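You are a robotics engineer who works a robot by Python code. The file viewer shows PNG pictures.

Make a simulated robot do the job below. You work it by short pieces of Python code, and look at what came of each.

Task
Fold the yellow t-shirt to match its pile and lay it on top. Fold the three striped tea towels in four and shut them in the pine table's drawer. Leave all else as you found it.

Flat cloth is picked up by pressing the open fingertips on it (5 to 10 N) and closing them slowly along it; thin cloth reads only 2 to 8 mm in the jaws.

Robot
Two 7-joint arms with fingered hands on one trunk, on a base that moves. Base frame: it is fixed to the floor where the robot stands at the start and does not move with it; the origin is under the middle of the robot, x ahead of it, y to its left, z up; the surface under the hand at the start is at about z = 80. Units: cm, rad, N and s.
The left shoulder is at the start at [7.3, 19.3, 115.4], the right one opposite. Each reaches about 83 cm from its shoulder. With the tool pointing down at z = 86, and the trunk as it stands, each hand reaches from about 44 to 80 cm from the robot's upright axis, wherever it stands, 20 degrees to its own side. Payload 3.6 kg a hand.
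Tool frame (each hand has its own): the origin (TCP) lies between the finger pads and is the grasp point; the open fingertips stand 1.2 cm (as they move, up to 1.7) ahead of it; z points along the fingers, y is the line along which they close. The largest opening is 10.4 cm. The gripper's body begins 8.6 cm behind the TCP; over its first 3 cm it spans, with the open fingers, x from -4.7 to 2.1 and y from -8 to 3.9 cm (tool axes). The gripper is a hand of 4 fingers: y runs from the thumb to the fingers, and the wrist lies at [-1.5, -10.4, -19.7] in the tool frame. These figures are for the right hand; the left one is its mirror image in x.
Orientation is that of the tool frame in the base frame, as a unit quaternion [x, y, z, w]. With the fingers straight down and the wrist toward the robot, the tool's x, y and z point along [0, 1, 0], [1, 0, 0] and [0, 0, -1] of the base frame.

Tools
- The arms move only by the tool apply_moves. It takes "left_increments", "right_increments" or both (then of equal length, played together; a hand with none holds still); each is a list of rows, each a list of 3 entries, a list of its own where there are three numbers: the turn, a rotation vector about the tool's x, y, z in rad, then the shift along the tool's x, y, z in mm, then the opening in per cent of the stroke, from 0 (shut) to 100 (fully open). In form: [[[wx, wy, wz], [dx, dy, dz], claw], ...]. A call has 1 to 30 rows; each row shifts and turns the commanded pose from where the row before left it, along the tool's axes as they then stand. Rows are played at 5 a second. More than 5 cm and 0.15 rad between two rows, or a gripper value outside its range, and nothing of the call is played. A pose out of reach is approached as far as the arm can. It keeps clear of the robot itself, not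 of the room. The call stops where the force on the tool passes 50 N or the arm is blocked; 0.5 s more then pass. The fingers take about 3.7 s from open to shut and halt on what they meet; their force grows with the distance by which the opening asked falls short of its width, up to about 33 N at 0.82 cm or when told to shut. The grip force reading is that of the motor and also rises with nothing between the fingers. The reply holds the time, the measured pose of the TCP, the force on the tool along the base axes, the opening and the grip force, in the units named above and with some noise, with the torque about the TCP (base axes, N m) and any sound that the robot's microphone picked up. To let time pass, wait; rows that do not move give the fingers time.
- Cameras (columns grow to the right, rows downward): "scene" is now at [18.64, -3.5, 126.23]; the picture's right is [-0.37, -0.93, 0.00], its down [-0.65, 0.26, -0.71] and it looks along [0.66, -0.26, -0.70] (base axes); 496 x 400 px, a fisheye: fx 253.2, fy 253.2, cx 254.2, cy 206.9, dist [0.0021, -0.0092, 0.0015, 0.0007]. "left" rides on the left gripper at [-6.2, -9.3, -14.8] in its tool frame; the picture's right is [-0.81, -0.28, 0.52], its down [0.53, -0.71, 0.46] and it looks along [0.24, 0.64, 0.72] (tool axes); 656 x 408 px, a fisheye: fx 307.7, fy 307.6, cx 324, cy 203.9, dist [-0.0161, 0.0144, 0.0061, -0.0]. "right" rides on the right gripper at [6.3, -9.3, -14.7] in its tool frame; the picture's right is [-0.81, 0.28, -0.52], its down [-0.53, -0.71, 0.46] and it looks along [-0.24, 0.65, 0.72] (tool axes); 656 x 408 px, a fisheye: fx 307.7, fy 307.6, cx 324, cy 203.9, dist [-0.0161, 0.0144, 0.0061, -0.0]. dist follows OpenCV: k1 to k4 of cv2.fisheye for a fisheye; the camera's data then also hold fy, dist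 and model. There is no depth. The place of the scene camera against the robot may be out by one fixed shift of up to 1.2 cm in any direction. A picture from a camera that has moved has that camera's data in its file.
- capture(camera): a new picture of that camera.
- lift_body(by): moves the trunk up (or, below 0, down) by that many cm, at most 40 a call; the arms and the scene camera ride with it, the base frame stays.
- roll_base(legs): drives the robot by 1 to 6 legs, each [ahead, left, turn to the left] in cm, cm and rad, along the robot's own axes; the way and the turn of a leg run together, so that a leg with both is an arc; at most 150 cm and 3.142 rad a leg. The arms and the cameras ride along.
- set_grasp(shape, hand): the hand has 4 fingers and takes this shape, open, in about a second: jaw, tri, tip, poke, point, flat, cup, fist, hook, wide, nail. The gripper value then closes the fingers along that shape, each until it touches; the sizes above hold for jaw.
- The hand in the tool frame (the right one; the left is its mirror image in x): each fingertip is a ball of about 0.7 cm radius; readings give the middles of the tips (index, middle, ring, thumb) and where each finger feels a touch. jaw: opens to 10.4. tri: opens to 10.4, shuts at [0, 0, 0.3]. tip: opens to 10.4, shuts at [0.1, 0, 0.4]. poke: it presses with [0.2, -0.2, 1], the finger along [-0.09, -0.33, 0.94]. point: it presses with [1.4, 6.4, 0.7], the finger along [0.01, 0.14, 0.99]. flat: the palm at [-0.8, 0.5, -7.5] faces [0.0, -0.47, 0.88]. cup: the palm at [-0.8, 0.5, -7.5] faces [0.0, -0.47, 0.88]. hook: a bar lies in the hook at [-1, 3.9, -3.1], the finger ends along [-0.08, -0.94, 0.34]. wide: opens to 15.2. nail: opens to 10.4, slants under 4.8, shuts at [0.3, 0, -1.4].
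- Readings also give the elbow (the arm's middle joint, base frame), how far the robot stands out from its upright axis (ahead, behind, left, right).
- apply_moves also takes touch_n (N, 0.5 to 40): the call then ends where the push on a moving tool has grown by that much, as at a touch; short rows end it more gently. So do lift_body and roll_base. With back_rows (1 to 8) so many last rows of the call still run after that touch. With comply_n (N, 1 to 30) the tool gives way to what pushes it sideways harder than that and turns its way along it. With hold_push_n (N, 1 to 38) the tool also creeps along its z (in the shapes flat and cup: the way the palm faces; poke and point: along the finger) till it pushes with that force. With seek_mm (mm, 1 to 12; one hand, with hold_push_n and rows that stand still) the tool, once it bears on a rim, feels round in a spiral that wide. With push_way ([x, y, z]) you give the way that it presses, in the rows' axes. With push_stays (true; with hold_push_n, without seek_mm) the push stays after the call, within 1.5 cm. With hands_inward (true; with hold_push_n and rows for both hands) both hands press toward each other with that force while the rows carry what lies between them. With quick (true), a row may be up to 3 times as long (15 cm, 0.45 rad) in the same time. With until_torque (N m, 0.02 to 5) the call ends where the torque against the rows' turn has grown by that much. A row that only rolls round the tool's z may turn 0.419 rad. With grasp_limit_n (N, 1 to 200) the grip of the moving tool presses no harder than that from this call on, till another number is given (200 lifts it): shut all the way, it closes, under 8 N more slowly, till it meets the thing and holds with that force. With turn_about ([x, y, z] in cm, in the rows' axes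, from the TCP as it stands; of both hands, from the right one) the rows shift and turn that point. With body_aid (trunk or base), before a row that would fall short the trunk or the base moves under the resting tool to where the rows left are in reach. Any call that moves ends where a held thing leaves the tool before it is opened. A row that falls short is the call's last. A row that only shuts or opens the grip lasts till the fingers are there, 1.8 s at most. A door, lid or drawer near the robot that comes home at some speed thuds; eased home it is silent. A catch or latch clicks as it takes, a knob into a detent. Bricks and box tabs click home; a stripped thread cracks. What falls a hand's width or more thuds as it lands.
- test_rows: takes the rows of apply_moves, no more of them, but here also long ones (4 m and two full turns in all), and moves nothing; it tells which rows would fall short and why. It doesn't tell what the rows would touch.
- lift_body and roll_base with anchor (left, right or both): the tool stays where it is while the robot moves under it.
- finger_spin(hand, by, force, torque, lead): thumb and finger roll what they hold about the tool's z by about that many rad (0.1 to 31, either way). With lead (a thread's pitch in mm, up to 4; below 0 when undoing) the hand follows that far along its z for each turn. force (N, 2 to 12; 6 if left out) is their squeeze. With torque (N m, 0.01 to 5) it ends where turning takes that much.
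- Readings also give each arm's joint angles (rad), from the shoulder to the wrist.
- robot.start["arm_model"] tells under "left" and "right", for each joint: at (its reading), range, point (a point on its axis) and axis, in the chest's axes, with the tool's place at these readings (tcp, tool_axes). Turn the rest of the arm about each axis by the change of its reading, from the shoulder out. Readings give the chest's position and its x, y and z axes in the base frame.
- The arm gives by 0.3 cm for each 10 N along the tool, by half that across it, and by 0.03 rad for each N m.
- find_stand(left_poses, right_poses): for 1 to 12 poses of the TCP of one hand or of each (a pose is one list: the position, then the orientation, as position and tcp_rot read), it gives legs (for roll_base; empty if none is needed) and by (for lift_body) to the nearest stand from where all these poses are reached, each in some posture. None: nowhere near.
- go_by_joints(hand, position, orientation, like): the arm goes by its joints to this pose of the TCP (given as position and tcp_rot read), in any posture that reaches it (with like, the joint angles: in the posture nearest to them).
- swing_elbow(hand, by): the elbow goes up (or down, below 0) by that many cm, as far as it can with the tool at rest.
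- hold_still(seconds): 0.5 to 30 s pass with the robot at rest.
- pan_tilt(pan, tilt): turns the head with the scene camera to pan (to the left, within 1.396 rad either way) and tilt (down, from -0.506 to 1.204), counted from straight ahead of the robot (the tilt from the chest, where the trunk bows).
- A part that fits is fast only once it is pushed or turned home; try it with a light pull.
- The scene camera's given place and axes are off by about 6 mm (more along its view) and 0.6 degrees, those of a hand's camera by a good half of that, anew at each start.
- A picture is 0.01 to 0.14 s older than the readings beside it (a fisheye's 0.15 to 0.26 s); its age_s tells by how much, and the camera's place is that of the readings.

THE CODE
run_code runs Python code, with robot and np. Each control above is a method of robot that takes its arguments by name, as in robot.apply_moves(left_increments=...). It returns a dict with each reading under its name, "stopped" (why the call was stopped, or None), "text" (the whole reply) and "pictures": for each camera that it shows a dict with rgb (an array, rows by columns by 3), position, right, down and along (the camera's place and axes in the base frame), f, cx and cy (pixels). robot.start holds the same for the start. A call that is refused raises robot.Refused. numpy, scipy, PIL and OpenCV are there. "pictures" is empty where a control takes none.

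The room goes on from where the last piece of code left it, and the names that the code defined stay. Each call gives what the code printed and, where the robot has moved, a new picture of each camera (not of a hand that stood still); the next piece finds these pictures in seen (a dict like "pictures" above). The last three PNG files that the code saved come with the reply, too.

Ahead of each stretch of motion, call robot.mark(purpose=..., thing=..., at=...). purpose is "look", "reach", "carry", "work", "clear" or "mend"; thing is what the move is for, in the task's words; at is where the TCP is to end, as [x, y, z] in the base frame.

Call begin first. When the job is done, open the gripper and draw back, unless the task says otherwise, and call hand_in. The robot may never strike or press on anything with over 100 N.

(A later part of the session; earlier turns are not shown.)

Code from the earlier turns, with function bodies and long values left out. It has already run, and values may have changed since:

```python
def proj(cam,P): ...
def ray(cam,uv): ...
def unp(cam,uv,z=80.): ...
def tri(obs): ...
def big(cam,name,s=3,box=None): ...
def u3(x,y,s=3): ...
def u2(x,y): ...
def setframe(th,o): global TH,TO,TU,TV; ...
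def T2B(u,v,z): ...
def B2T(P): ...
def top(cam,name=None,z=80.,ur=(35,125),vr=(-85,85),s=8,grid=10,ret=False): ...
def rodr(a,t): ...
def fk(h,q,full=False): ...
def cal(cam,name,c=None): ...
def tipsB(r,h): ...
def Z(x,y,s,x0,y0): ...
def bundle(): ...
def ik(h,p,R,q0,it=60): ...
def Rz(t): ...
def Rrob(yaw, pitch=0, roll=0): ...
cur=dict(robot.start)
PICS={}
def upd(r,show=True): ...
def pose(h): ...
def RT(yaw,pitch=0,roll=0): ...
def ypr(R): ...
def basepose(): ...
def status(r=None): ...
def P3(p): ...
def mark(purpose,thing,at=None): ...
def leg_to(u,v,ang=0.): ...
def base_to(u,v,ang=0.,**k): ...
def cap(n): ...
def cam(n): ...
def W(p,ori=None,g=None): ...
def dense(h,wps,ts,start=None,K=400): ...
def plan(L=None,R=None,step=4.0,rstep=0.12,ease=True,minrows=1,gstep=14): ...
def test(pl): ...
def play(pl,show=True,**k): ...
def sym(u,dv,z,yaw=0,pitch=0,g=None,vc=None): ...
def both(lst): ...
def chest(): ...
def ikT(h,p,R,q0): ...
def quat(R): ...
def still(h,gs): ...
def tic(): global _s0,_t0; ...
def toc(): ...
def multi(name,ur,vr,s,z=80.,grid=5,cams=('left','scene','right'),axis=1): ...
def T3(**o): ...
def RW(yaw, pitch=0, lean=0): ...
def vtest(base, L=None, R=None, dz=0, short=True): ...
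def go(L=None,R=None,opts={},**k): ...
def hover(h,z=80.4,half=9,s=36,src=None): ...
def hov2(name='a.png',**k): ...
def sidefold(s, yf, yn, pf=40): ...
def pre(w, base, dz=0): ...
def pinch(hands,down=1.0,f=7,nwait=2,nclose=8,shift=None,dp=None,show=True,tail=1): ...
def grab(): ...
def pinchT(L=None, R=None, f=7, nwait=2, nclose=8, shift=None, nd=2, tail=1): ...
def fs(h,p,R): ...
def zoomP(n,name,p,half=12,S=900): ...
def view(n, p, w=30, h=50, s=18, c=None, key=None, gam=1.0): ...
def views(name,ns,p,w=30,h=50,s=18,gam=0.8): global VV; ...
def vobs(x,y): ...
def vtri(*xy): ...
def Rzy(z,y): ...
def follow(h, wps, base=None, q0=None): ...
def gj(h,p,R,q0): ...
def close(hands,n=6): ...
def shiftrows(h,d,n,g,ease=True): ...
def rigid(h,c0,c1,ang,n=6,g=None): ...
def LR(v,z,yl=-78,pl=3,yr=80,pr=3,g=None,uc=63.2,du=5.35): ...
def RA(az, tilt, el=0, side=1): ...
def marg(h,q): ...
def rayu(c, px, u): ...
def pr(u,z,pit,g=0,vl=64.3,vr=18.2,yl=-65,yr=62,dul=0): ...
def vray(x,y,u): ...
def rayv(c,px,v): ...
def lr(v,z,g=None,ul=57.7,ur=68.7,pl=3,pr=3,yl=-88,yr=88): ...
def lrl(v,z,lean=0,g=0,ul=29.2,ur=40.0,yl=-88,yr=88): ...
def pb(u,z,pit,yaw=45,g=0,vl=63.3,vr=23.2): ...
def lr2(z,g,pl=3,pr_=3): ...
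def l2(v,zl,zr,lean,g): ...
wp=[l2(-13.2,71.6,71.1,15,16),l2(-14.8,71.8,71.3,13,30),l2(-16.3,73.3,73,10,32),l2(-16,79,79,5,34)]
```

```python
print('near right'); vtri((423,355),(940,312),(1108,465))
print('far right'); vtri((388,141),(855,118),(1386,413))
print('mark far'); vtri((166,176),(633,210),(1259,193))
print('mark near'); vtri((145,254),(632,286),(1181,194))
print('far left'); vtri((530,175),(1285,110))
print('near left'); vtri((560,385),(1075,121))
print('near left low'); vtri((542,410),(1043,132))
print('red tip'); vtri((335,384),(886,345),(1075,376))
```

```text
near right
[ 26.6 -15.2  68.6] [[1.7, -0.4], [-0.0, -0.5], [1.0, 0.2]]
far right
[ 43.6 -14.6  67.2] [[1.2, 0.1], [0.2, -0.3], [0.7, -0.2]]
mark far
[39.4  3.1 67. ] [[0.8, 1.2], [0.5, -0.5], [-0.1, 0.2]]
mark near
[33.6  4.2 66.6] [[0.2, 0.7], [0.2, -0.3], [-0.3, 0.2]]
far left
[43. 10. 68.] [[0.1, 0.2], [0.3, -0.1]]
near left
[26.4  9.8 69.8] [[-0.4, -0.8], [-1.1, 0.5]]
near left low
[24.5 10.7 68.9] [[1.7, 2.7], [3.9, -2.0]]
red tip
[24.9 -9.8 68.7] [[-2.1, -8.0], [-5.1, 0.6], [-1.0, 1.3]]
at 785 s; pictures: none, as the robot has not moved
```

```python
tic()
B=(0,4,0)
print(vtest(B,L=[W((70.4,-3.7,86),RT(8,3),90),W((70.4,-3.7,81.5),RT(8,3),90),W((65,-1.3,81.5),RT(-32,3),90),W((60,1,81.5),RT(-73,3),90)]))
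mark('reach','green striped tea towel',(66,-2,90))
r=base_to(*B)
assert not r['stopped']
r=go(L=[W((55,0,92),RT(-35,0),60),W((67,-2.5,89),RT(5,3),90)],R=[W((50,-21,95),RT(40,0),40),W((48,-22,95),RT(15,0),45)],step=3.5,rstep=.14)
toc()
```

```text
every row is in reach
  L [44.7 -1.5 90.9] ypr [-69.  -0.  -0.] w 3.44 gf 0.0 F [-0.   0.1  0. ] q [1.76, 0.51, -1.34, 1.97, 1.2, -1.11, 0.22] elb [ 35.  36. 107.]
  R [ 52.4 -18.4  92.9] ypr [67.  0.  0.] w 3.54 gf 0.1 F [-1.2 -0.5  0.5] q [1.56, 1.05, -0.94, 1.69, 1.72, -1.24, -0.65] elb [ 24. -41. 108.]
  base [-4.60e-02  3.95e+00  1.00e-03] t 786.9 chest [  5.8   4.2 116.1]
  L [67.  -2.5 89.1] ypr [ 5.  3. -0.] w 9.46 gf 0.0 F [0.1 0.  0.2] q [1.81, 0.0, -1.32, 1.05, 0.58, -1.33, 1.15] elb [ 38.  21. 107.]
  R [ 48.  -22.   95.1] ypr [15.  0.  0.] w 4.61 gf 0.1 F [-1.1 -0.4  0.3] q [1.48, 1.34, -0.91, 2.19, 1.15, -1.15, 0.6] elb [ 16. -45. 111.]
  base [-1.400e-02  3.951e+00  1.000e-03] t 789.5 chest [  5.7   4.2 116.1]
wall 3 s for sim 4.2 s; now 12:20
at 789 s; pictures: scene, right, left
```

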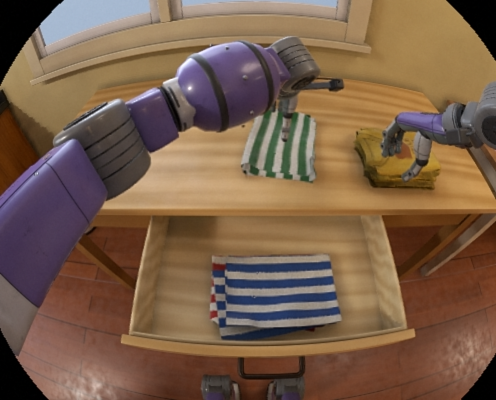

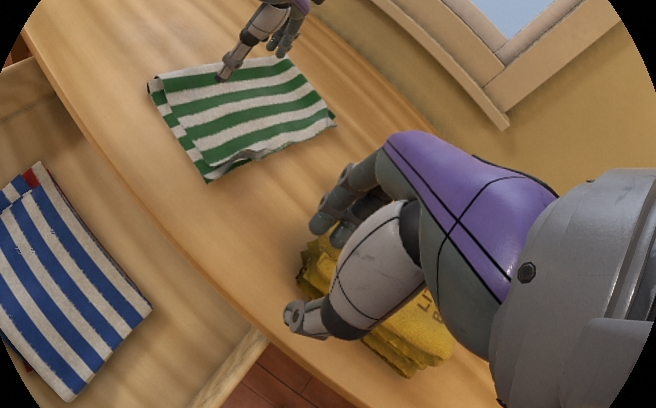

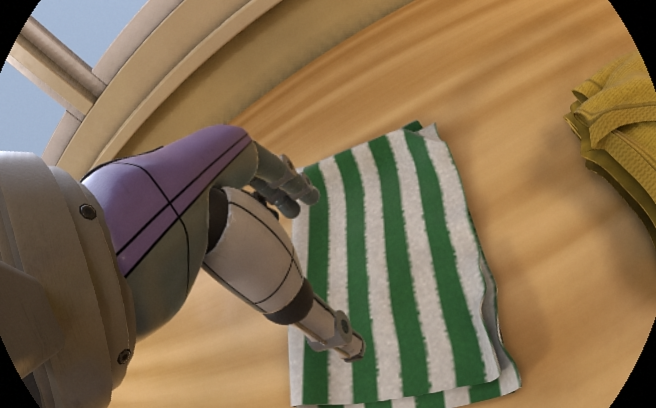

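```python
grab()
multi('a.png',(45,95),(-26,18),10,81,5,axis=1)
big(PICS['left'],'b.png',2)
```

```text
at 789 s; pictures: a.png, b.png
```

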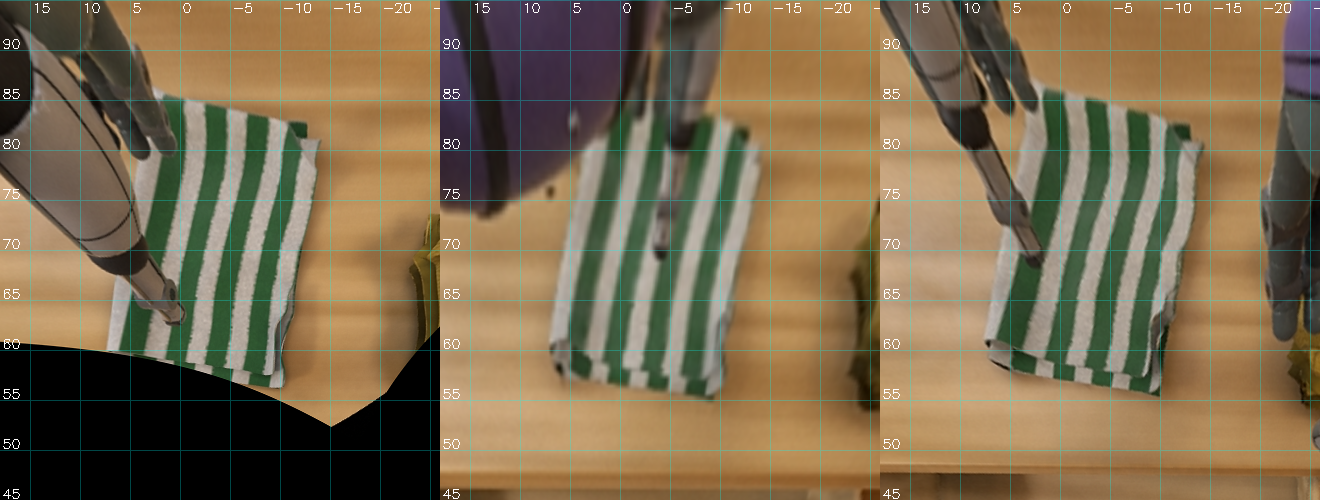

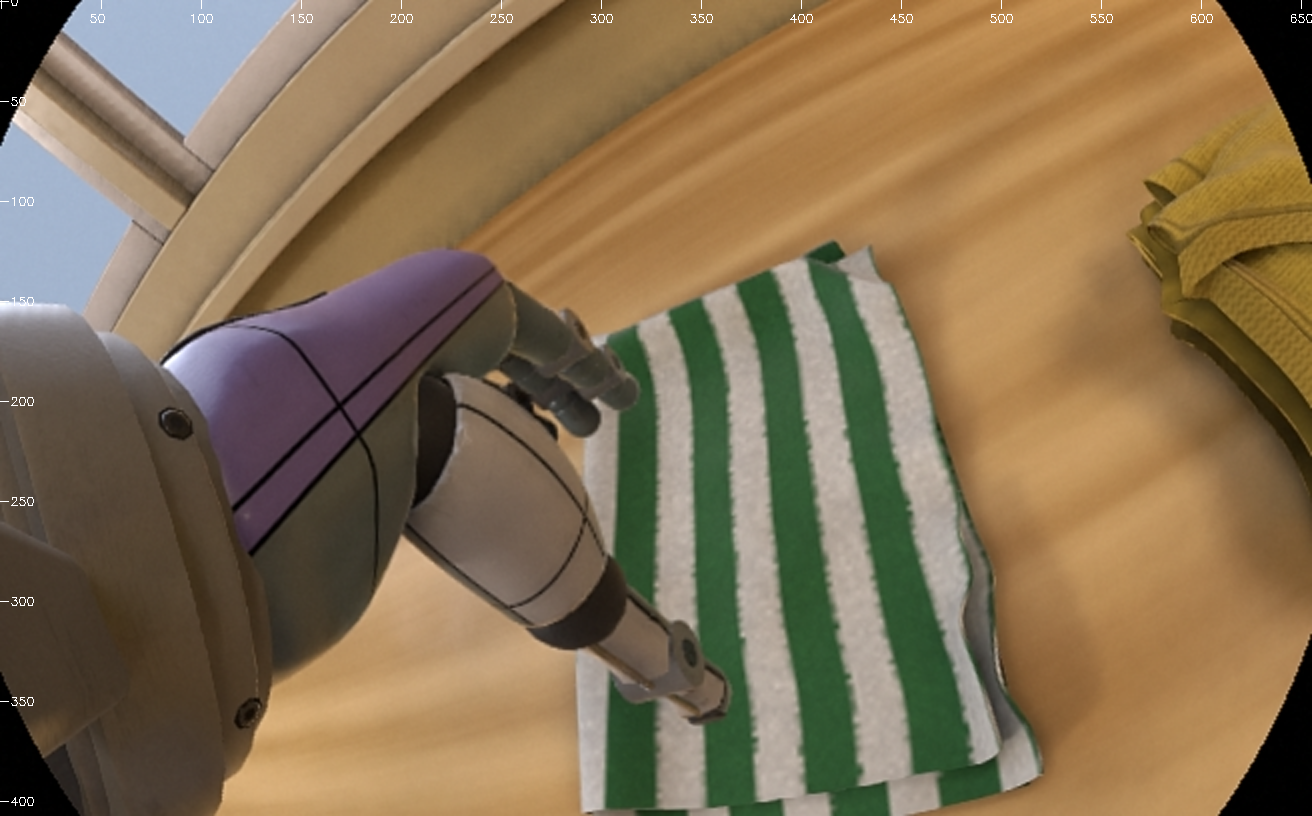

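```python
tic()
mark('reach','green striped tea towel',(69.5,-3.3,82))
r=go(L=[W((69.2,-3.2,85.5),RT(3,3),95),W((69.5,-3.3,82.0),RT(2,3),95)],step=2.5)
mark('work','green striped tea towel',(60,2,81.6))
wps=rigid('left',(70.5,-3.3),(60.3,0.8),-80,n=8,g=95)
rows=[[[0,0,0],[0,0,0],95]]*3+plan(L=wps,step=1.2,rstep=0.085)['left_increments']
print(len(rows)); t=robot.test_rows(left_increments=rows)['text']; print(t[:200])
assert 'short' not in t
r=play({'left_increments':rows},hold_push_n=5)
toc()
```

```text
L [69.5 -3.3 82. ] ypr [2. 3. 0.] w 9.83 gf 0.1 F [-0.   0.1  0.1] q [1.77, -0.13, -1.45, 0.69, 0.64, -1.02, 1.07] elb [ 37.  17. 106.]
  R [ 48.  -22.   95.1] ypr [15.  0.  0.] w 4.61 gf 0.2 F [-1.2 -0.7  0.3] q [1.48, 1.34, -0.91, 2.19, 1.15, -1.15, 0.6] elb [ 16. -45. 111.]
  base [-1.400e-02  3.951e+00  1.000e-03] t 790.8 chest [  5.8   4.2 116.1]
21
every row is in reach
left fingertips at the last pose, as now bent (base frame): [[55.5, -24.7, 81.8], [57.2, -24.9, 81.8], [58.9, -25.3, 82.2], [57.7, -13.6, 81.4]]
  L [60.1  1.6 81.5] ypr [-78.   3.   0.] w 8.97 gf 0.1 F [ 0.7 -1.1  4.7] q [1.67, 0.3, -1.28, 1.06, 1.63, -0.98, -0.8] elb [ 36.  30. 104.]
  R [ 48.  -22.   95.1] ypr [15.  0.  0.] w 4.61 gf 0.0 F [-1.3 -0.7  0.7] q [1.48, 1.34, -0.91, 2.19, 1.15, -1.15, 0.6] elb [ 16. -45. 111.]
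  base [-5.000e-03  3.955e+00  1.000e-03] t 795.5 chest [  5.7   4.2 116.1]
wall 22 s for sim 6.0 s; now 12:20
at 796 s; pictures: scene, left
```

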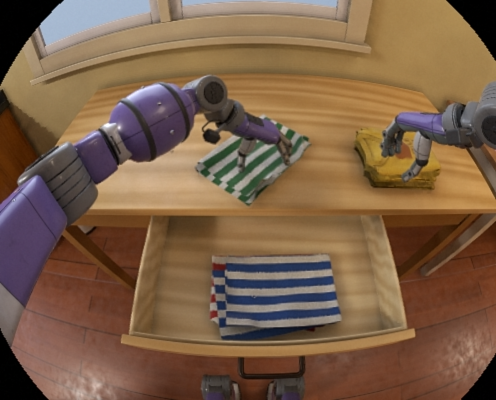

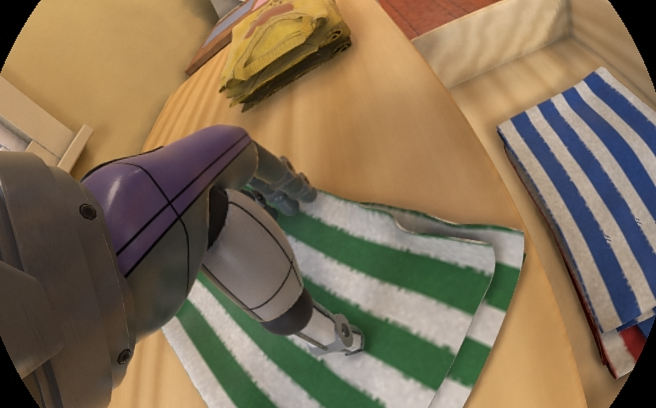

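```python
grab()
multi('a.png',(42,90),(-26,22),12,81,5,cams=('left','scene'),axis=1)
print(B2T(tipsB(cur,'left')).round(1)); print([l for l in cur['text'].split('\n') if 'touch' in l or 'torque' in l])
```

```text
[[60.8 -4.  81.4]
 [62.4 -3.6 81.5]
 [64.  -3.4 81.8]
 [59.1  6.6 81.1]]
['left_ft_torque: [0.2, -0.05, -0.01]', 'right_ft_torque: [0.03, -0.15, -0.02]']
at 796 s; pictures: a.png
```

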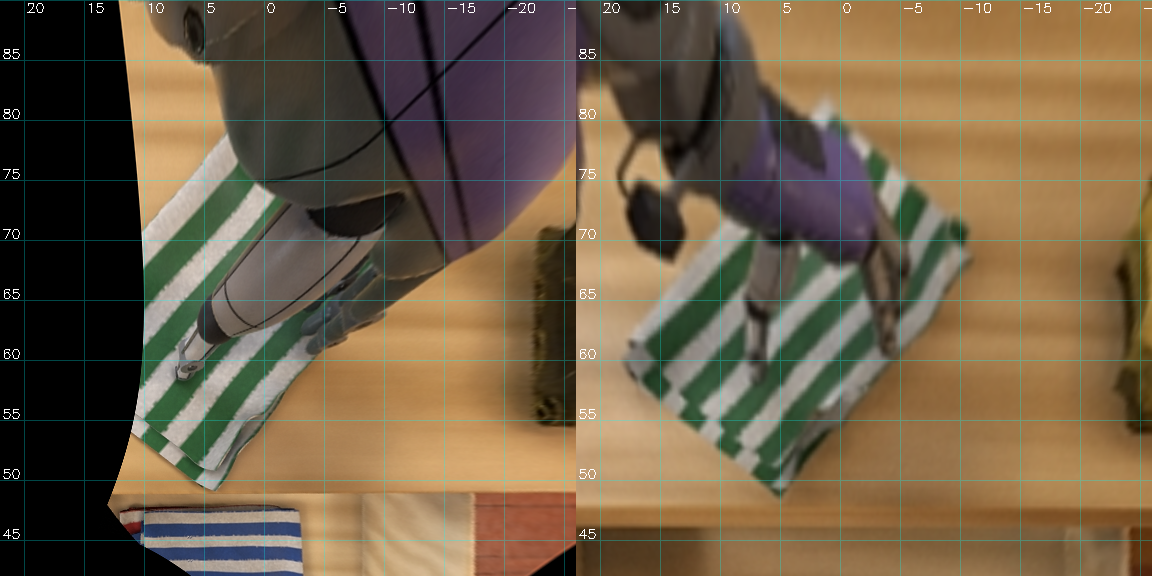

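```python
tic()
mark('mend','green striped tea towel',(64.8,3.3,82))
r=go(L=[W((60.6,1.8,84),RT(-72,2),95),W((64,3,84.3),RT(-40,0.5),95),W((64.6,3.0,81.9),RT(-34,0.3),95)],step=2.5,rstep=.14)
mark('work','green striped tea towel',(60.2,0.8,81.6))
wps=rigid('left',(64.8,3.3),(60.3,0.8),-49,n=6,g=95)
rows=[[[0,0,0],[0,0,0],95]]*4+plan(L=wps,step=1.0,rstep=0.07)['left_increments']
t=robot.test_rows(left_increments=rows)['text']
assert 'short' not in t
r=play({'left_increments':rows},hold_push_n=6)
print(B2T(tipsB(cur,'left')).round(1)); print([l for l in cur['text'].split('\n') if 'touch' in l or 'torque' in l])
toc()
```

```text
L [64.6  3.2 81.6] ypr [-34.   1.  -0.] w 9.63 gf 0.1 F [-0.4  0.1  0.1] q [1.72, 0.32, -1.41, 1.2, 1.02, -0.86, 0.36] elb [ 36.  31. 105.]
  R [ 48.  -22.   95.1] ypr [15.  0.  0.] w 4.61 gf 0.0 F [-1.3 -0.7  0.6] q [1.48, 1.34, -0.91, 2.19, 1.15, -1.15, 0.6] elb [ 16. -45. 111.]
  base [-5.000e-03  3.955e+00  1.000e-03] t 798.4 chest [  5.7   4.2 116.1]
  L [60.1  0.9 81.3] ypr [-83.   1.  -0.] w 9.39 gf 0.0 F [0.9 0.8 5.4] q [1.68, 0.22, -1.25, 0.94, 1.64, -1.07, -0.92] elb [ 36.  28. 104.]
  R [ 48.  -22.   95.1] ypr [15.  0.  0.] w 4.61 gf 0.0 F [-1.4 -0.6  0.7] q [1.48, 1.34, -0.91, 2.19, 1.15, -1.15, 0.6] elb [ 16. -45. 111.]
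  base [-5.000e-03  3.955e+00  1.000e-03] t 802.5 chest [  5.7   4.2 116.1]
[[60.3 -4.8 81. ]
 [61.9 -4.6 81.1]
 [63.5 -4.5 81.4]
 [59.3  6.6 81.1]]
['left_ft_torque: [-0.1, -0.03, 0.11]', 'right_ft_torque: [0.01, -0.13, -0.02]']
wall 24 s for sim 7.0 s; now 12:21
at 802 s; pictures: scene, left
```

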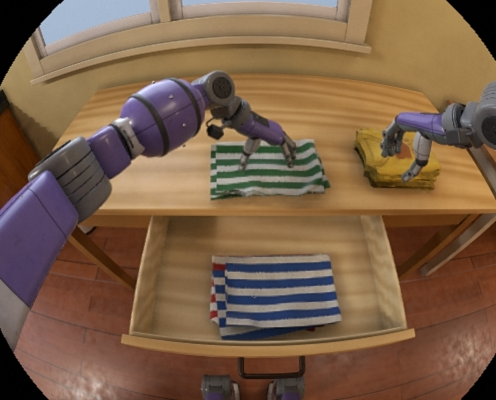

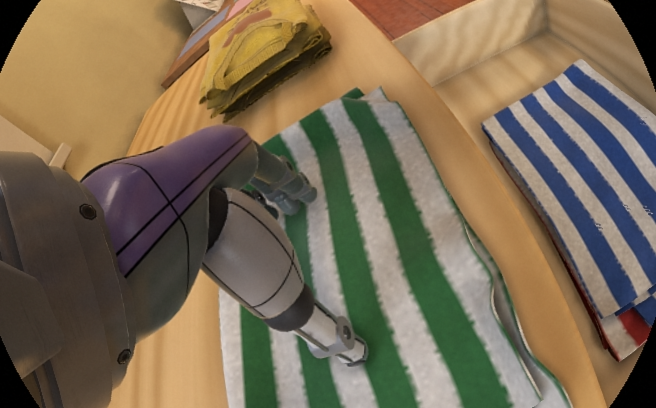

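```python
grab()
multi('a.png',(42,90),(-26,22),12,81,5,cams=('left','scene'),axis=1)
```

```text
at 802 s; pictures: a.png
```

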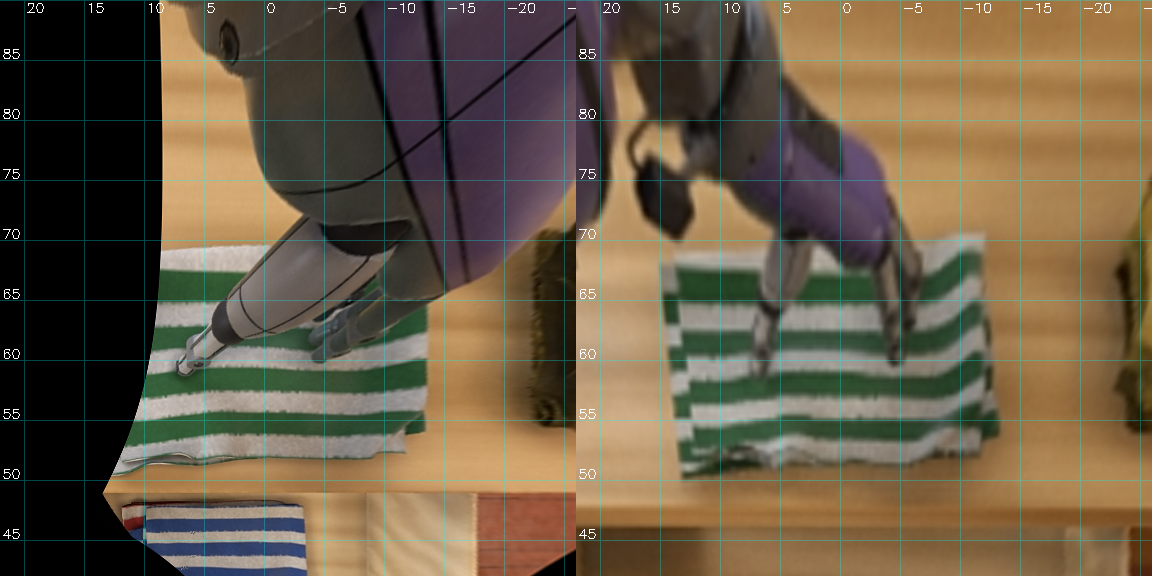

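```python
tic()
def gp(u,z,g,pit=3,vl=9.2,vr=-7.6,yaw=18,du=0): return W((u,vl,z),RT(-yaw,pit),g),W((u+du,vr,z),RT(yaw,pit),g)
print(vtest(basepose(),**both([gp(67.5,86,52),gp(67.5,81.3,52),gp(60,100,0)])))
for u0 in (-14,-18,-22):
    print(u0,vtest((u0,1,0),**both([gp(40,101,0,0),gp(24,91,0,0),gp(32,82,0,0),gp(42.5,71.5,0,0)])))
mark('reach','green striped tea towel',(67.4,9.2,85.5))
r=go(L=[W((60.6,1.6,84.5),RT(-78,1),92),W((64,6.5,87),RT(-45,2),70),gp(67.4,85.5,52)[0]],R=[W((50,-20,94.6),RT(15,0),45),W((60,-12.5,92),RT(17,2),50),gp(67.4,85.5,52,du=0.3)[1]],step=3.2,rstep=.14)
for h in ['left','right']: print(B2T(tipsB(cur,h)).round(1).tolist())
toc()
```

```text
every row is in reach
-14 left hand would fall short: row 2 (row 2: joint 4 at its end (1 is at the shoulder); short by 2.2 cm and 0.0 rad; another posture of the arm reaches the last pose; with body_aid the robot looks for a place from which the rows are  || right hand would fall short: row 2 (row 2: joint 4 at its end (1 is at the shoulder); short by 2.5 cm and 0.0 rad; another posture of the arm reaches the last pose; with body_aid the robot looks for a place from which the rows are
-18 every row is in reach
-22 every row is in reach
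  L [67.4  9.1 85.2] ypr [-18.   3.   0.] w 5.89 gf 3.3 F [-0.2 -0.2  0.1] q [1.75, 0.41, -1.36, 1.28, 0.86, -0.97, 0.65] elb [ 36.  33. 106.]
  R [67.7 -7.7 85.4] ypr [18.  3.  0.] w 5.31 gf 0.1 F [-0.9 -0.4  0.9] q [1.6, 0.53, -1.09, 1.32, 0.85, -1.03, 0.42] elb [ 33. -28. 103.]
  base [-1.400e-02  3.951e+00  1.000e-03] t 805.0 chest [  5.8   4.2 116. ]
[[70.5, 7.5, 85.0], [70.9, 9.1, 85.0], [71.5, 10.6, 85.4], [63.8, 10.3, 84.7]]
[[70.7, -6.2, 85.2], [71.2, -7.7, 85.2], [72.0, -9.2, 85.5], [64.4, -8.7, 84.9]]
wall 5 s for sim 2.5 s; now 12:22
at 805 s; pictures: scene, right, left
```

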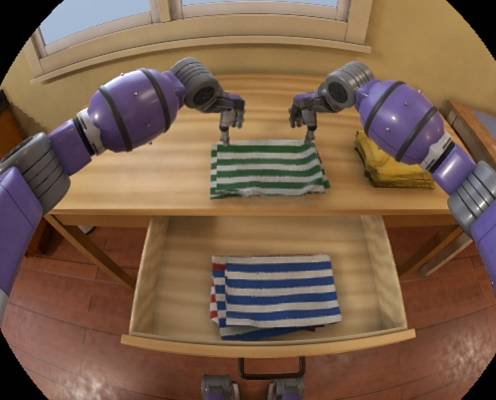

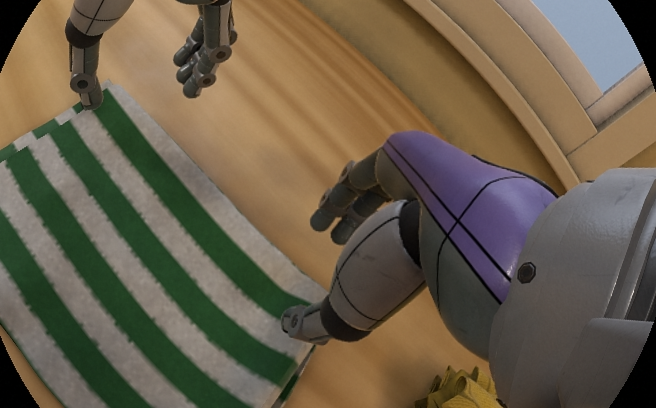

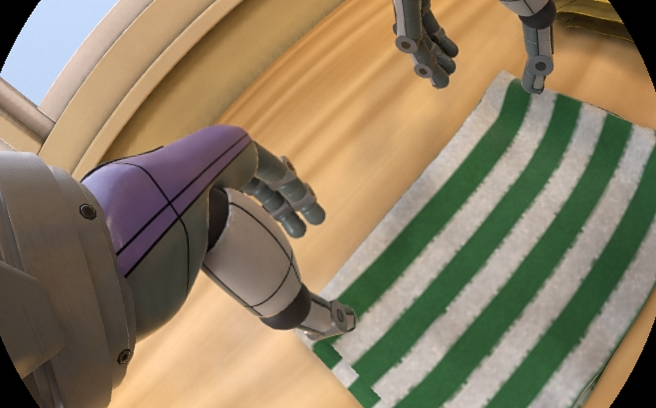

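```python
grab()
multi('a.png',(46,80),(-18,20),12,81,5,axis=1)
```

```text
at 805 s; pictures: a.png
```

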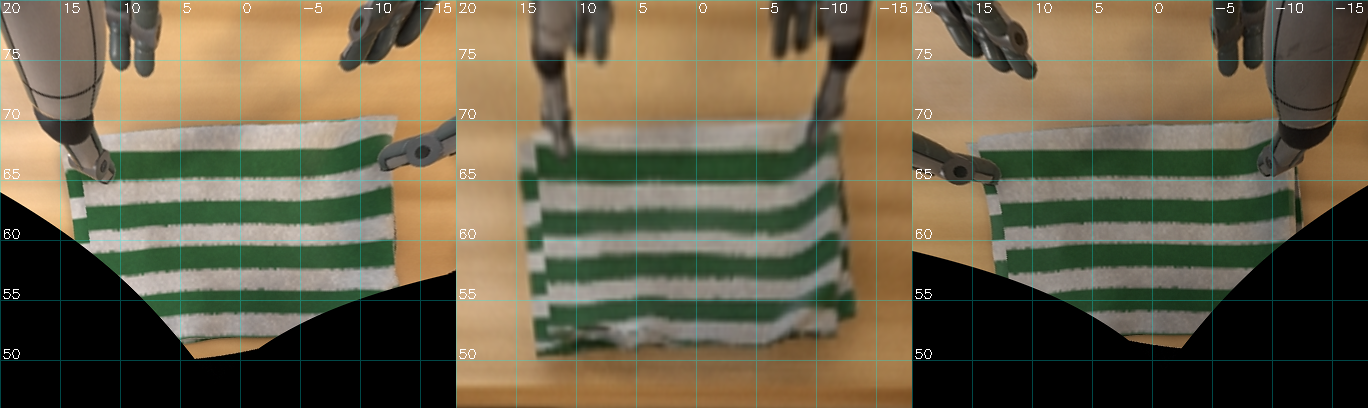

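```python
tic()
mark('work','green striped tea towel',(67.2,9.2,81.4))
a,b=gp(67.2,81.8,52,1,du=0.4)
r=pinchT(L=(a[0],a[1]),R=(b[0],b[1]),f=7,nwait=3,nclose=11)
toc()
```

```text
L [67.3  9.2 81.2] ypr [-18.   1.   0.] w 1.36 gf 11.8 F [ 1.  -0.5  7.7] q [1.69, 0.38, -1.36, 1.19, 0.85, -0.91, 0.61] elb [ 35.  32. 104.]
  R [67.7 -7.5 81.3] ypr [18.  2.  0.] w 1.13 gf 11.8 F [0.5 0.4 7.7] q [1.54, 0.49, -1.09, 1.24, 0.82, -0.95, 0.39] elb [ 33. -27. 101.]
  base [-5.000e-03  3.955e+00  1.000e-03] t 810.9 chest [  5.7   4.2 116. ]
left_increments [[-0.64, 1.35, 0.48], [1.13, 1.53, 0.32], [2.67, 1.17, -0.03], [-0.07, -0.42, 0.0]]
right_increments [[0.58, 1.19, 0.46], [-1.07, 1.31, 0.36], [-2.78, 0.92, 0.11], [0.16, -0.49, 0.09]]
wall 29 s for sim 5.9 s; now 12:23
at 811 s; pictures: scene, right, left
```

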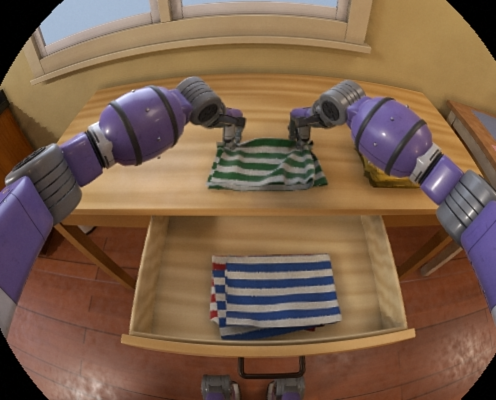

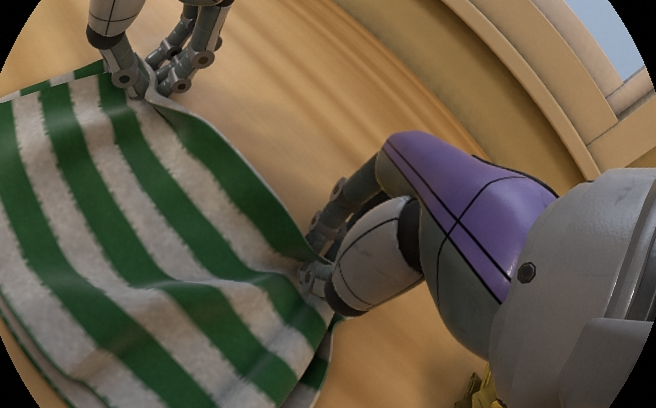

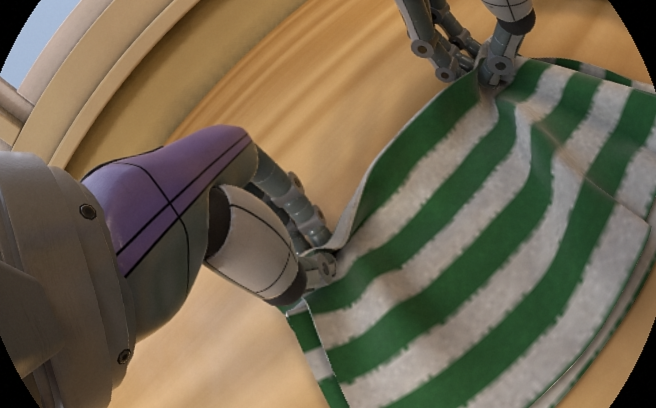

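```python
tic()
mark('carry','green striped tea towel',(58,9.7,100))
r=go(**both([gp(66.5,85.5,0,1,9.4,-7.8,du=0.3),gp(62,93,0,0,9.6,-8.0),gp(58,100.5,0,0,9.7,-8.1)]),step=2.2)
toc()
```

```text
L [ 57.9   9.6 100. ] ypr [-18.   0.  -0.] w 1.18 gf 11.8 F [ 0.  -4.4 -0.3] q [1.95, 0.59, -1.24, 1.78, 1.03, -1.4, 0.82] elb [ 35.  39. 112.]
  R [ 58.   -8.  100.1] ypr [18. -1. -0.] w 0.62 gf 11.8 F [-1.1  3.9  0.4] q [1.75, 0.7, -0.97, 1.82, 1.01, -1.49, 0.62] elb [ 32. -33. 108.]
  base [-1.400e-02  3.951e+00  1.000e-03] t 813.6 chest [  5.8   4.2 116.1]
wall 12 s for sim 2.7 s; now 12:23
at 814 s; pictures: scene, right, left
```

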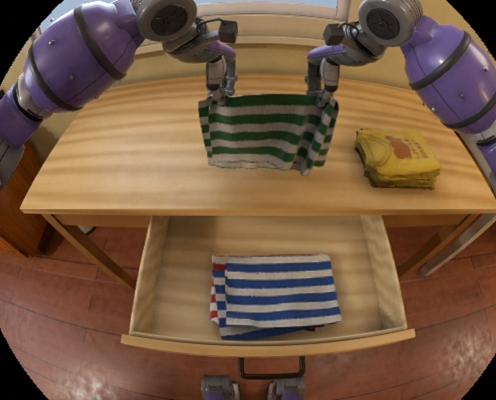

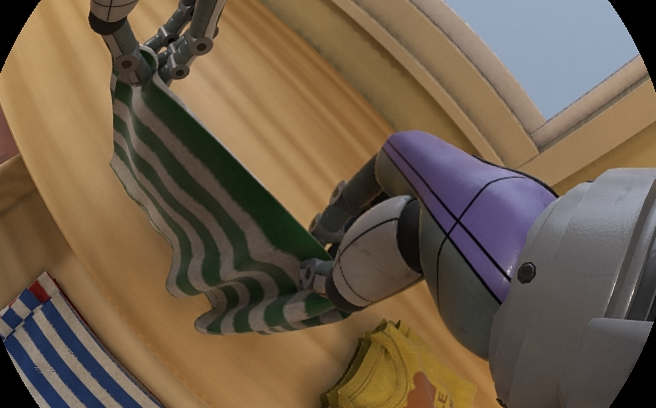

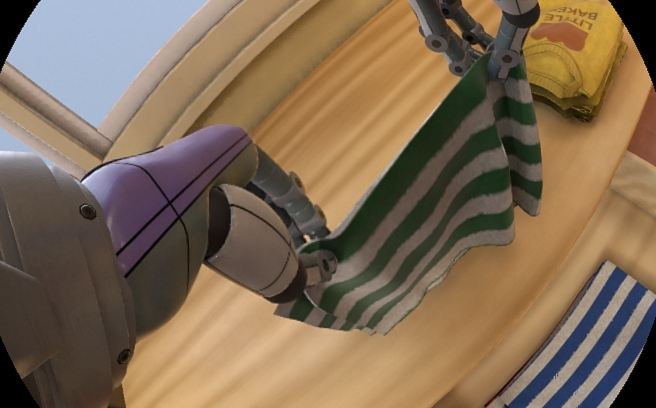

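```python
grab()
big(PICS['scene'],'c.png',6,(185,75,355,190))
big(PICS['left'],'a.png',3,(260,30,570,350))
big(PICS['right'],'b.png',3,(90,30,400,350))
```

```text
at 814 s; pictures: c.png, a.png, b.png
```

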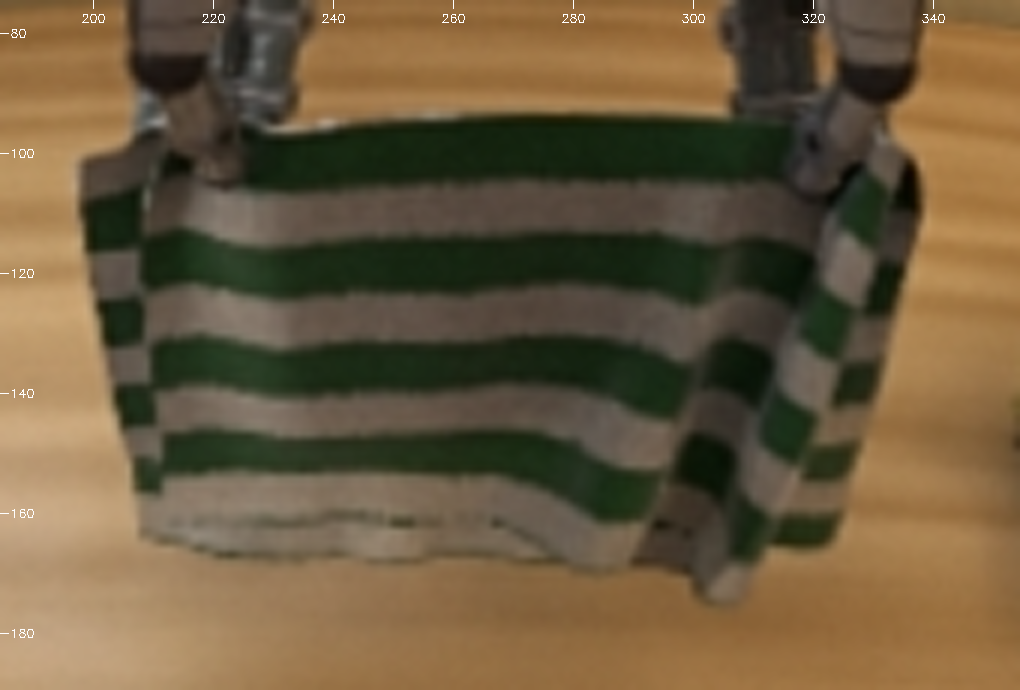

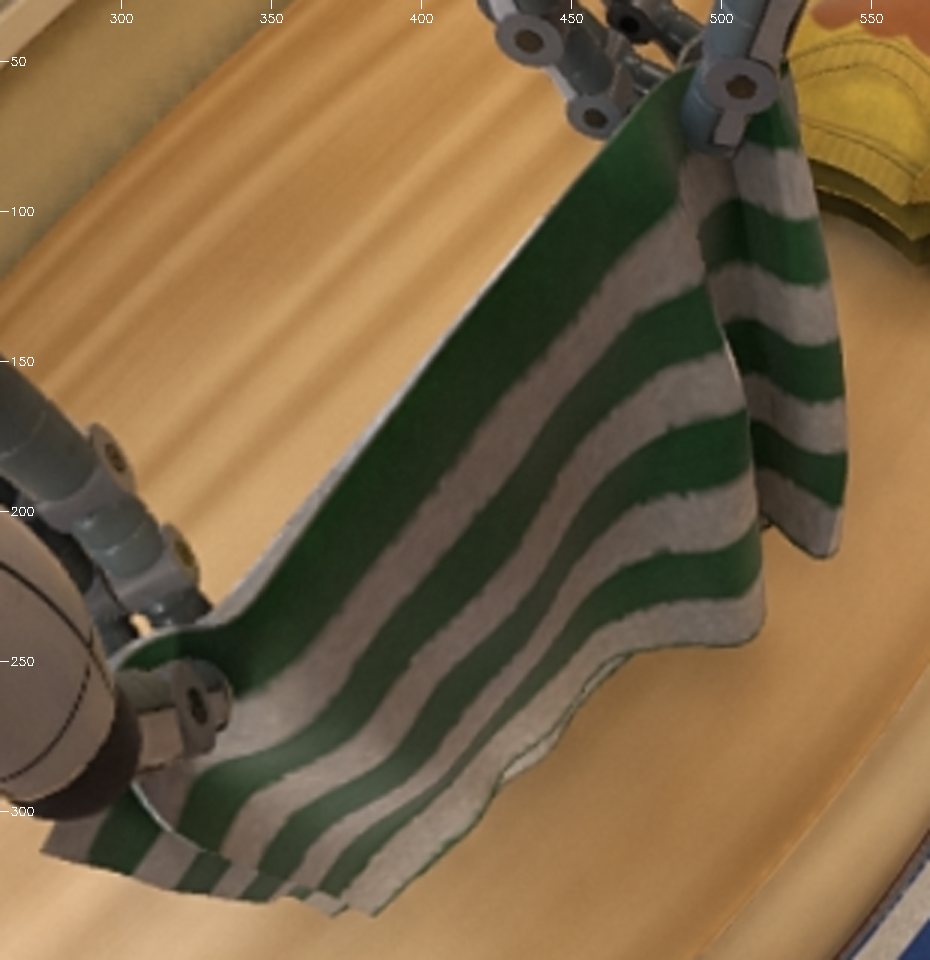

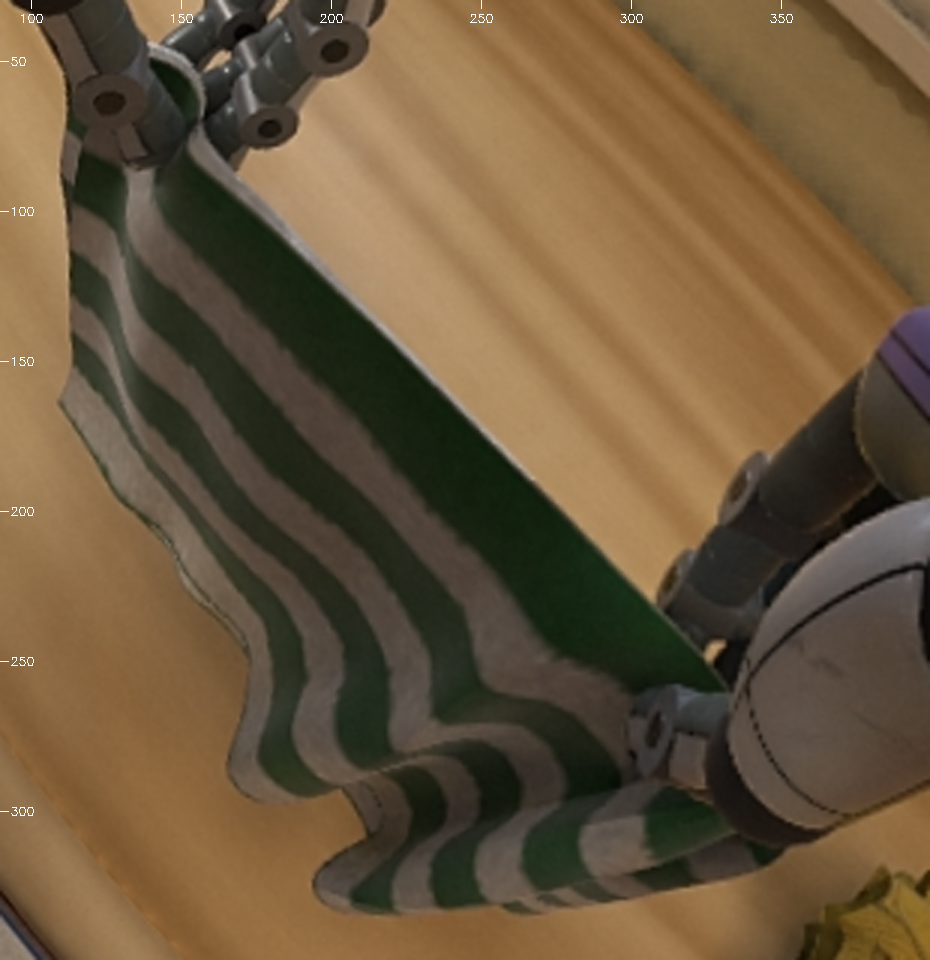

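```python
tic()
mark('carry','green striped tea towel',(27,8,86.8))
r=base_to(-19,0,0)
assert not r['stopped']
def gq(u,z,g=0,pit=0,yaw=15): return gp(u,z,g,pit,7.9,-9.2,yaw)
wa=[gq(32,98),gq(27.2,92),gq(26.6,86.8)]
wb=[gq(29.5,84.6,0,-3),gq(33,81.5,0,-5),gq(37,76,0,-5),gq(39.6,72,0,-3),gq(40.2,70.5,0,0)]
wc=[gq(41.3,70.7,20,8),gq(43.3,71.1,26,18),gq(44.8,72,26,24),gq(42,78,26,24)]
print(vtest(basepose(),**both(wa+wb+wc)))
r=go(**both(wa),step=2.2)
toc()
```

```text
L [ 38.4   5.4 100.1] ypr [-18.   0.  -0.] w 1.18 gf 12.4 F [-0.  -4.8 -0.4] q [1.95, 0.59, -1.24, 1.78, 1.03, -1.4, 0.82] elb [ 15.  34. 112.]
  R [ 38.4 -12.2 100.2] ypr [18. -1. -0.] w 0.62 gf 11.9 F [-0.8  4.2  0.9] q [1.75, 0.7, -0.96, 1.82, 1.01, -1.49, 0.61] elb [ 13. -37. 108.]
  base [-1.9427e+01  1.8900e-01  1.0000e-03] t 816.1 chest [-1.380e+01  1.000e-01  1.161e+02]
every row is in reach
  L [26.7  7.9 86.9] ypr [-15.   0.  -0.] w 1.18 gf 12.2 F [-0.3 -0.  -0.3] q [1.64, 0.81, -1.4, 2.25, 0.65, -1.37, 1.18] elb [  9.  40. 106.]
  R [26.7 -9.2 86.7] ypr [15. -0. -0.] w 0.59 gf 11.6 F [-1.3 -0.   0.6] q [1.4, 0.82, -1.13, 2.26, 0.62, -1.44, 1.01] elb [  7. -40. 101.]
  base [-1.9468e+01  1.8500e-01  1.0000e-03] t 820.0 chest [-1.380e+01  1.000e-01  1.161e+02]
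wall 25 s for sim 6.4 s; now 12:24
at 820 s; pictures: scene, right, left
```

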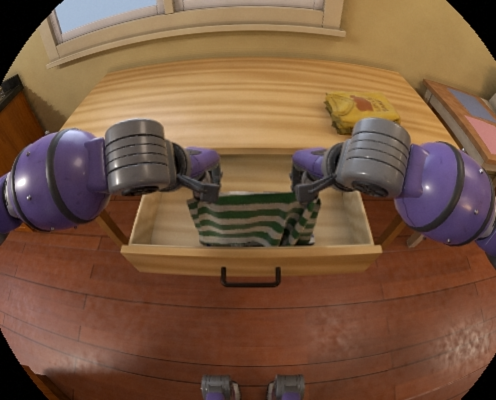

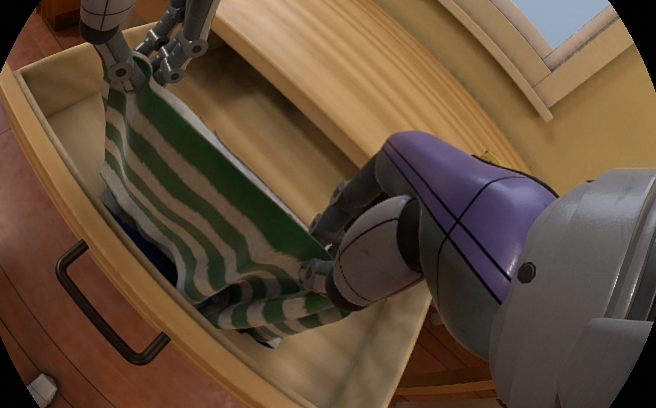

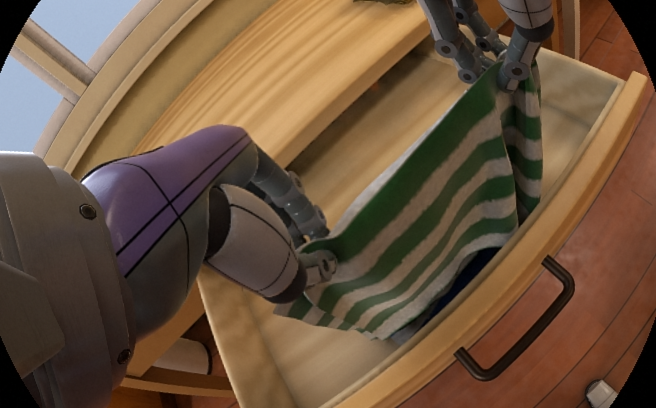

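```python
tic()
mark('carry','green striped tea towel',(37,8,77))
def gq(u,z,g=0,pit=0,yaw=15): return gp(u,z,g,pit,8.0,-9.4,yaw)
r=go(**both([gq(29.5,84.8,0,-3),gq(33.3,81.8,0,-5),gq(37,76.8,0,-5)]),step=1.6)
toc()
```

```text
L [37.   8.  76.8] ypr [-15.  -5.   0.] w 1.18 gf 12.2 F [-0.1 -2.1 -0.3] q [1.59, 0.6, -1.45, 1.63, 0.71, -1.06, 0.91] elb [ 12.  35. 102.]
  R [37.  -9.4 76.9] ypr [15. -5.  0.] w 0.59 gf 12.4 F [-0.9  1.5  0.9] q [1.4, 0.61, -1.19, 1.66, 0.65, -1.14, 0.76] elb [ 10. -35.  99.]
  base [-1.9468e+01  1.8500e-01  1.0000e-03] t 823.5 chest [-1.380e+01  1.000e-01  1.161e+02]
wall 21 s for sim 3.5 s; now 12:25
at 824 s; pictures: scene, right, left
```

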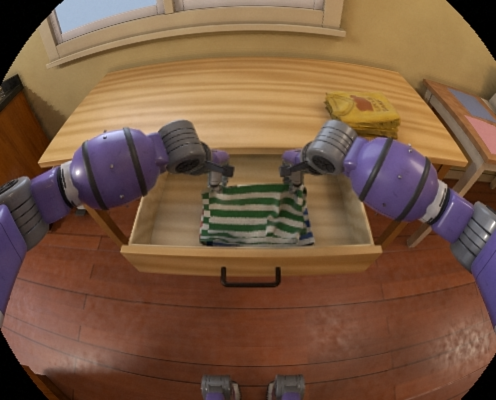

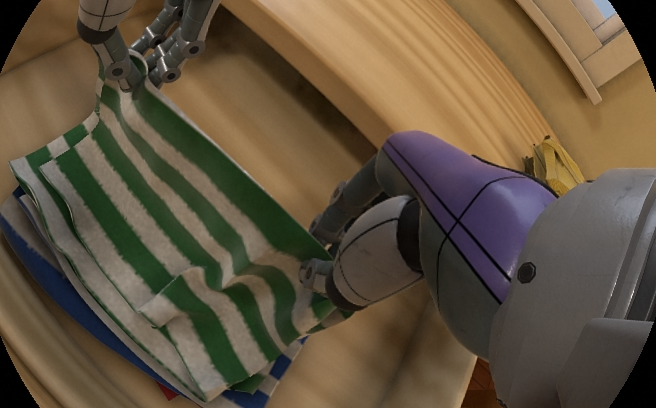

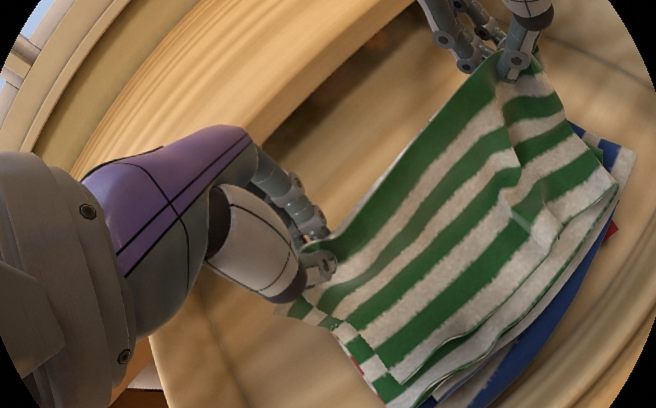

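```python
tic()
grab(); multi('a.png',(18,52),(-22,20),11,70,5,axis=1)
mark('carry','green striped tea towel',(40.6,8,70.6))
r=go(**both([gq(39.6,72.8,0,-3),gq(40.6,70.6,0,0)]),step=1.4)
mark('clear','green striped tea towel',(36,12,88))
wc=[gq(41.4,70.7,20,7),gq(43.2,71.1,26,17),gq(44.5,72,26,24),gq(42,78,26,24),gp(34,88,30,15,14,-14)]
r=go(**both(wc),step=1.8,gstep=6,opts=dict())
toc()
```

```text
L [40.6  8.  70.5] ypr [-15.  -0.  -0.] w 1.19 gf 12.4 F [-0.1 -2.7  0.1] q [1.5, 0.51, -1.47, 1.37, 0.58, -0.81, 0.91] elb [ 12.  32. 100.]
  R [40.6 -9.4 70.6] ypr [15. -0. -0.] w 0.59 gf 12.0 F [-1.1  1.8  1.2] q [1.34, 0.51, -1.2, 1.38, 0.55, -0.89, 0.7] elb [ 10. -32.  96.]
  base [-1.9468e+01  1.8500e-01  1.0000e-03] t 825.7 chest [-1.380e+01  1.000e-01  1.162e+02]
  L [34.  14.1 88.1] ypr [-18.  15.  -0.] w 3.12 gf 0.0 F [0.1 0.  0.2] q [1.51, 1.01, -1.27, 2.15, 0.49, -0.97, 1.02] elb [  4.  44. 106.]
  R [ 33.9 -14.1  88. ] ypr [18. 15.  0.] w 2.84 gf 0.1 F [-1.1 -0.4  0.9] q [1.28, 0.97, -1.0, 2.15, 0.49, -1.02, 0.87] elb [  3. -44. 102.]
  base [-1.9468e+01  1.8500e-01  1.0000e-03] t 829.8 chest [-1.38e+01  1.00e-01  1.16e+02]
wall 33 s for sim 6.3 s; now 12:25
at 830 s; pictures: scene, right, left, a.png
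```

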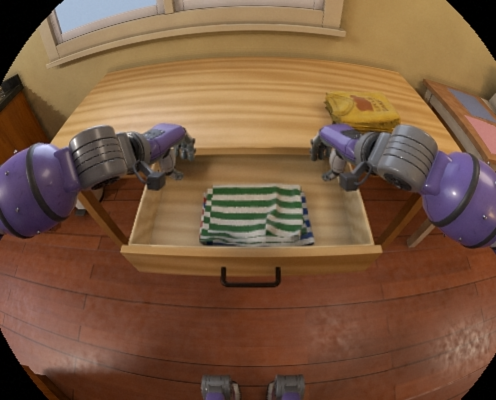

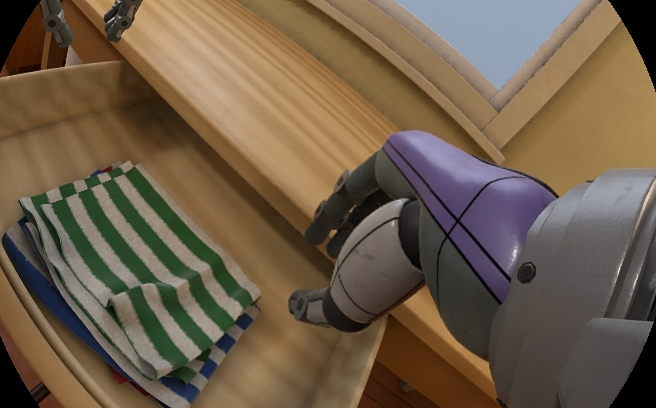

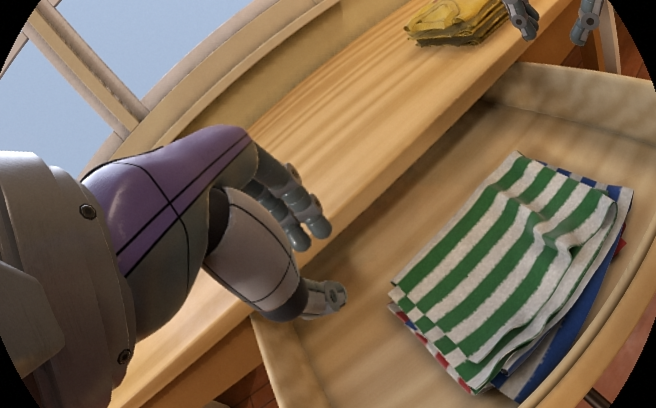

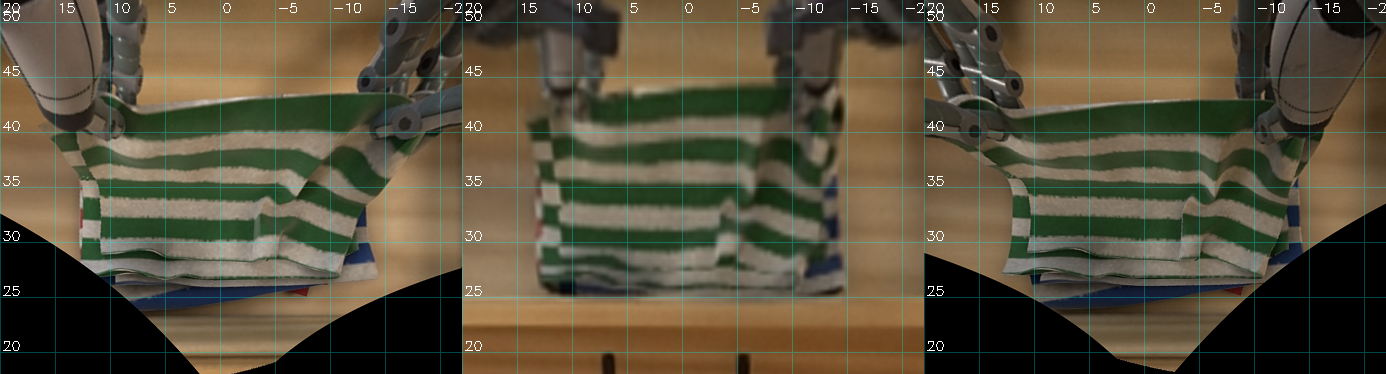

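```python
grab()
multi('a.png',(18,52),(-22,20),11,70,5,axis=1)
views('b.png',['left','scene','right'],(33,-3,70),w=28,h=24,s=18)
big(PICS['right'],'c.png',4,(0,150,280,408))
```

```text
at 830 s; pictures: a.png, b.png, c.png
```

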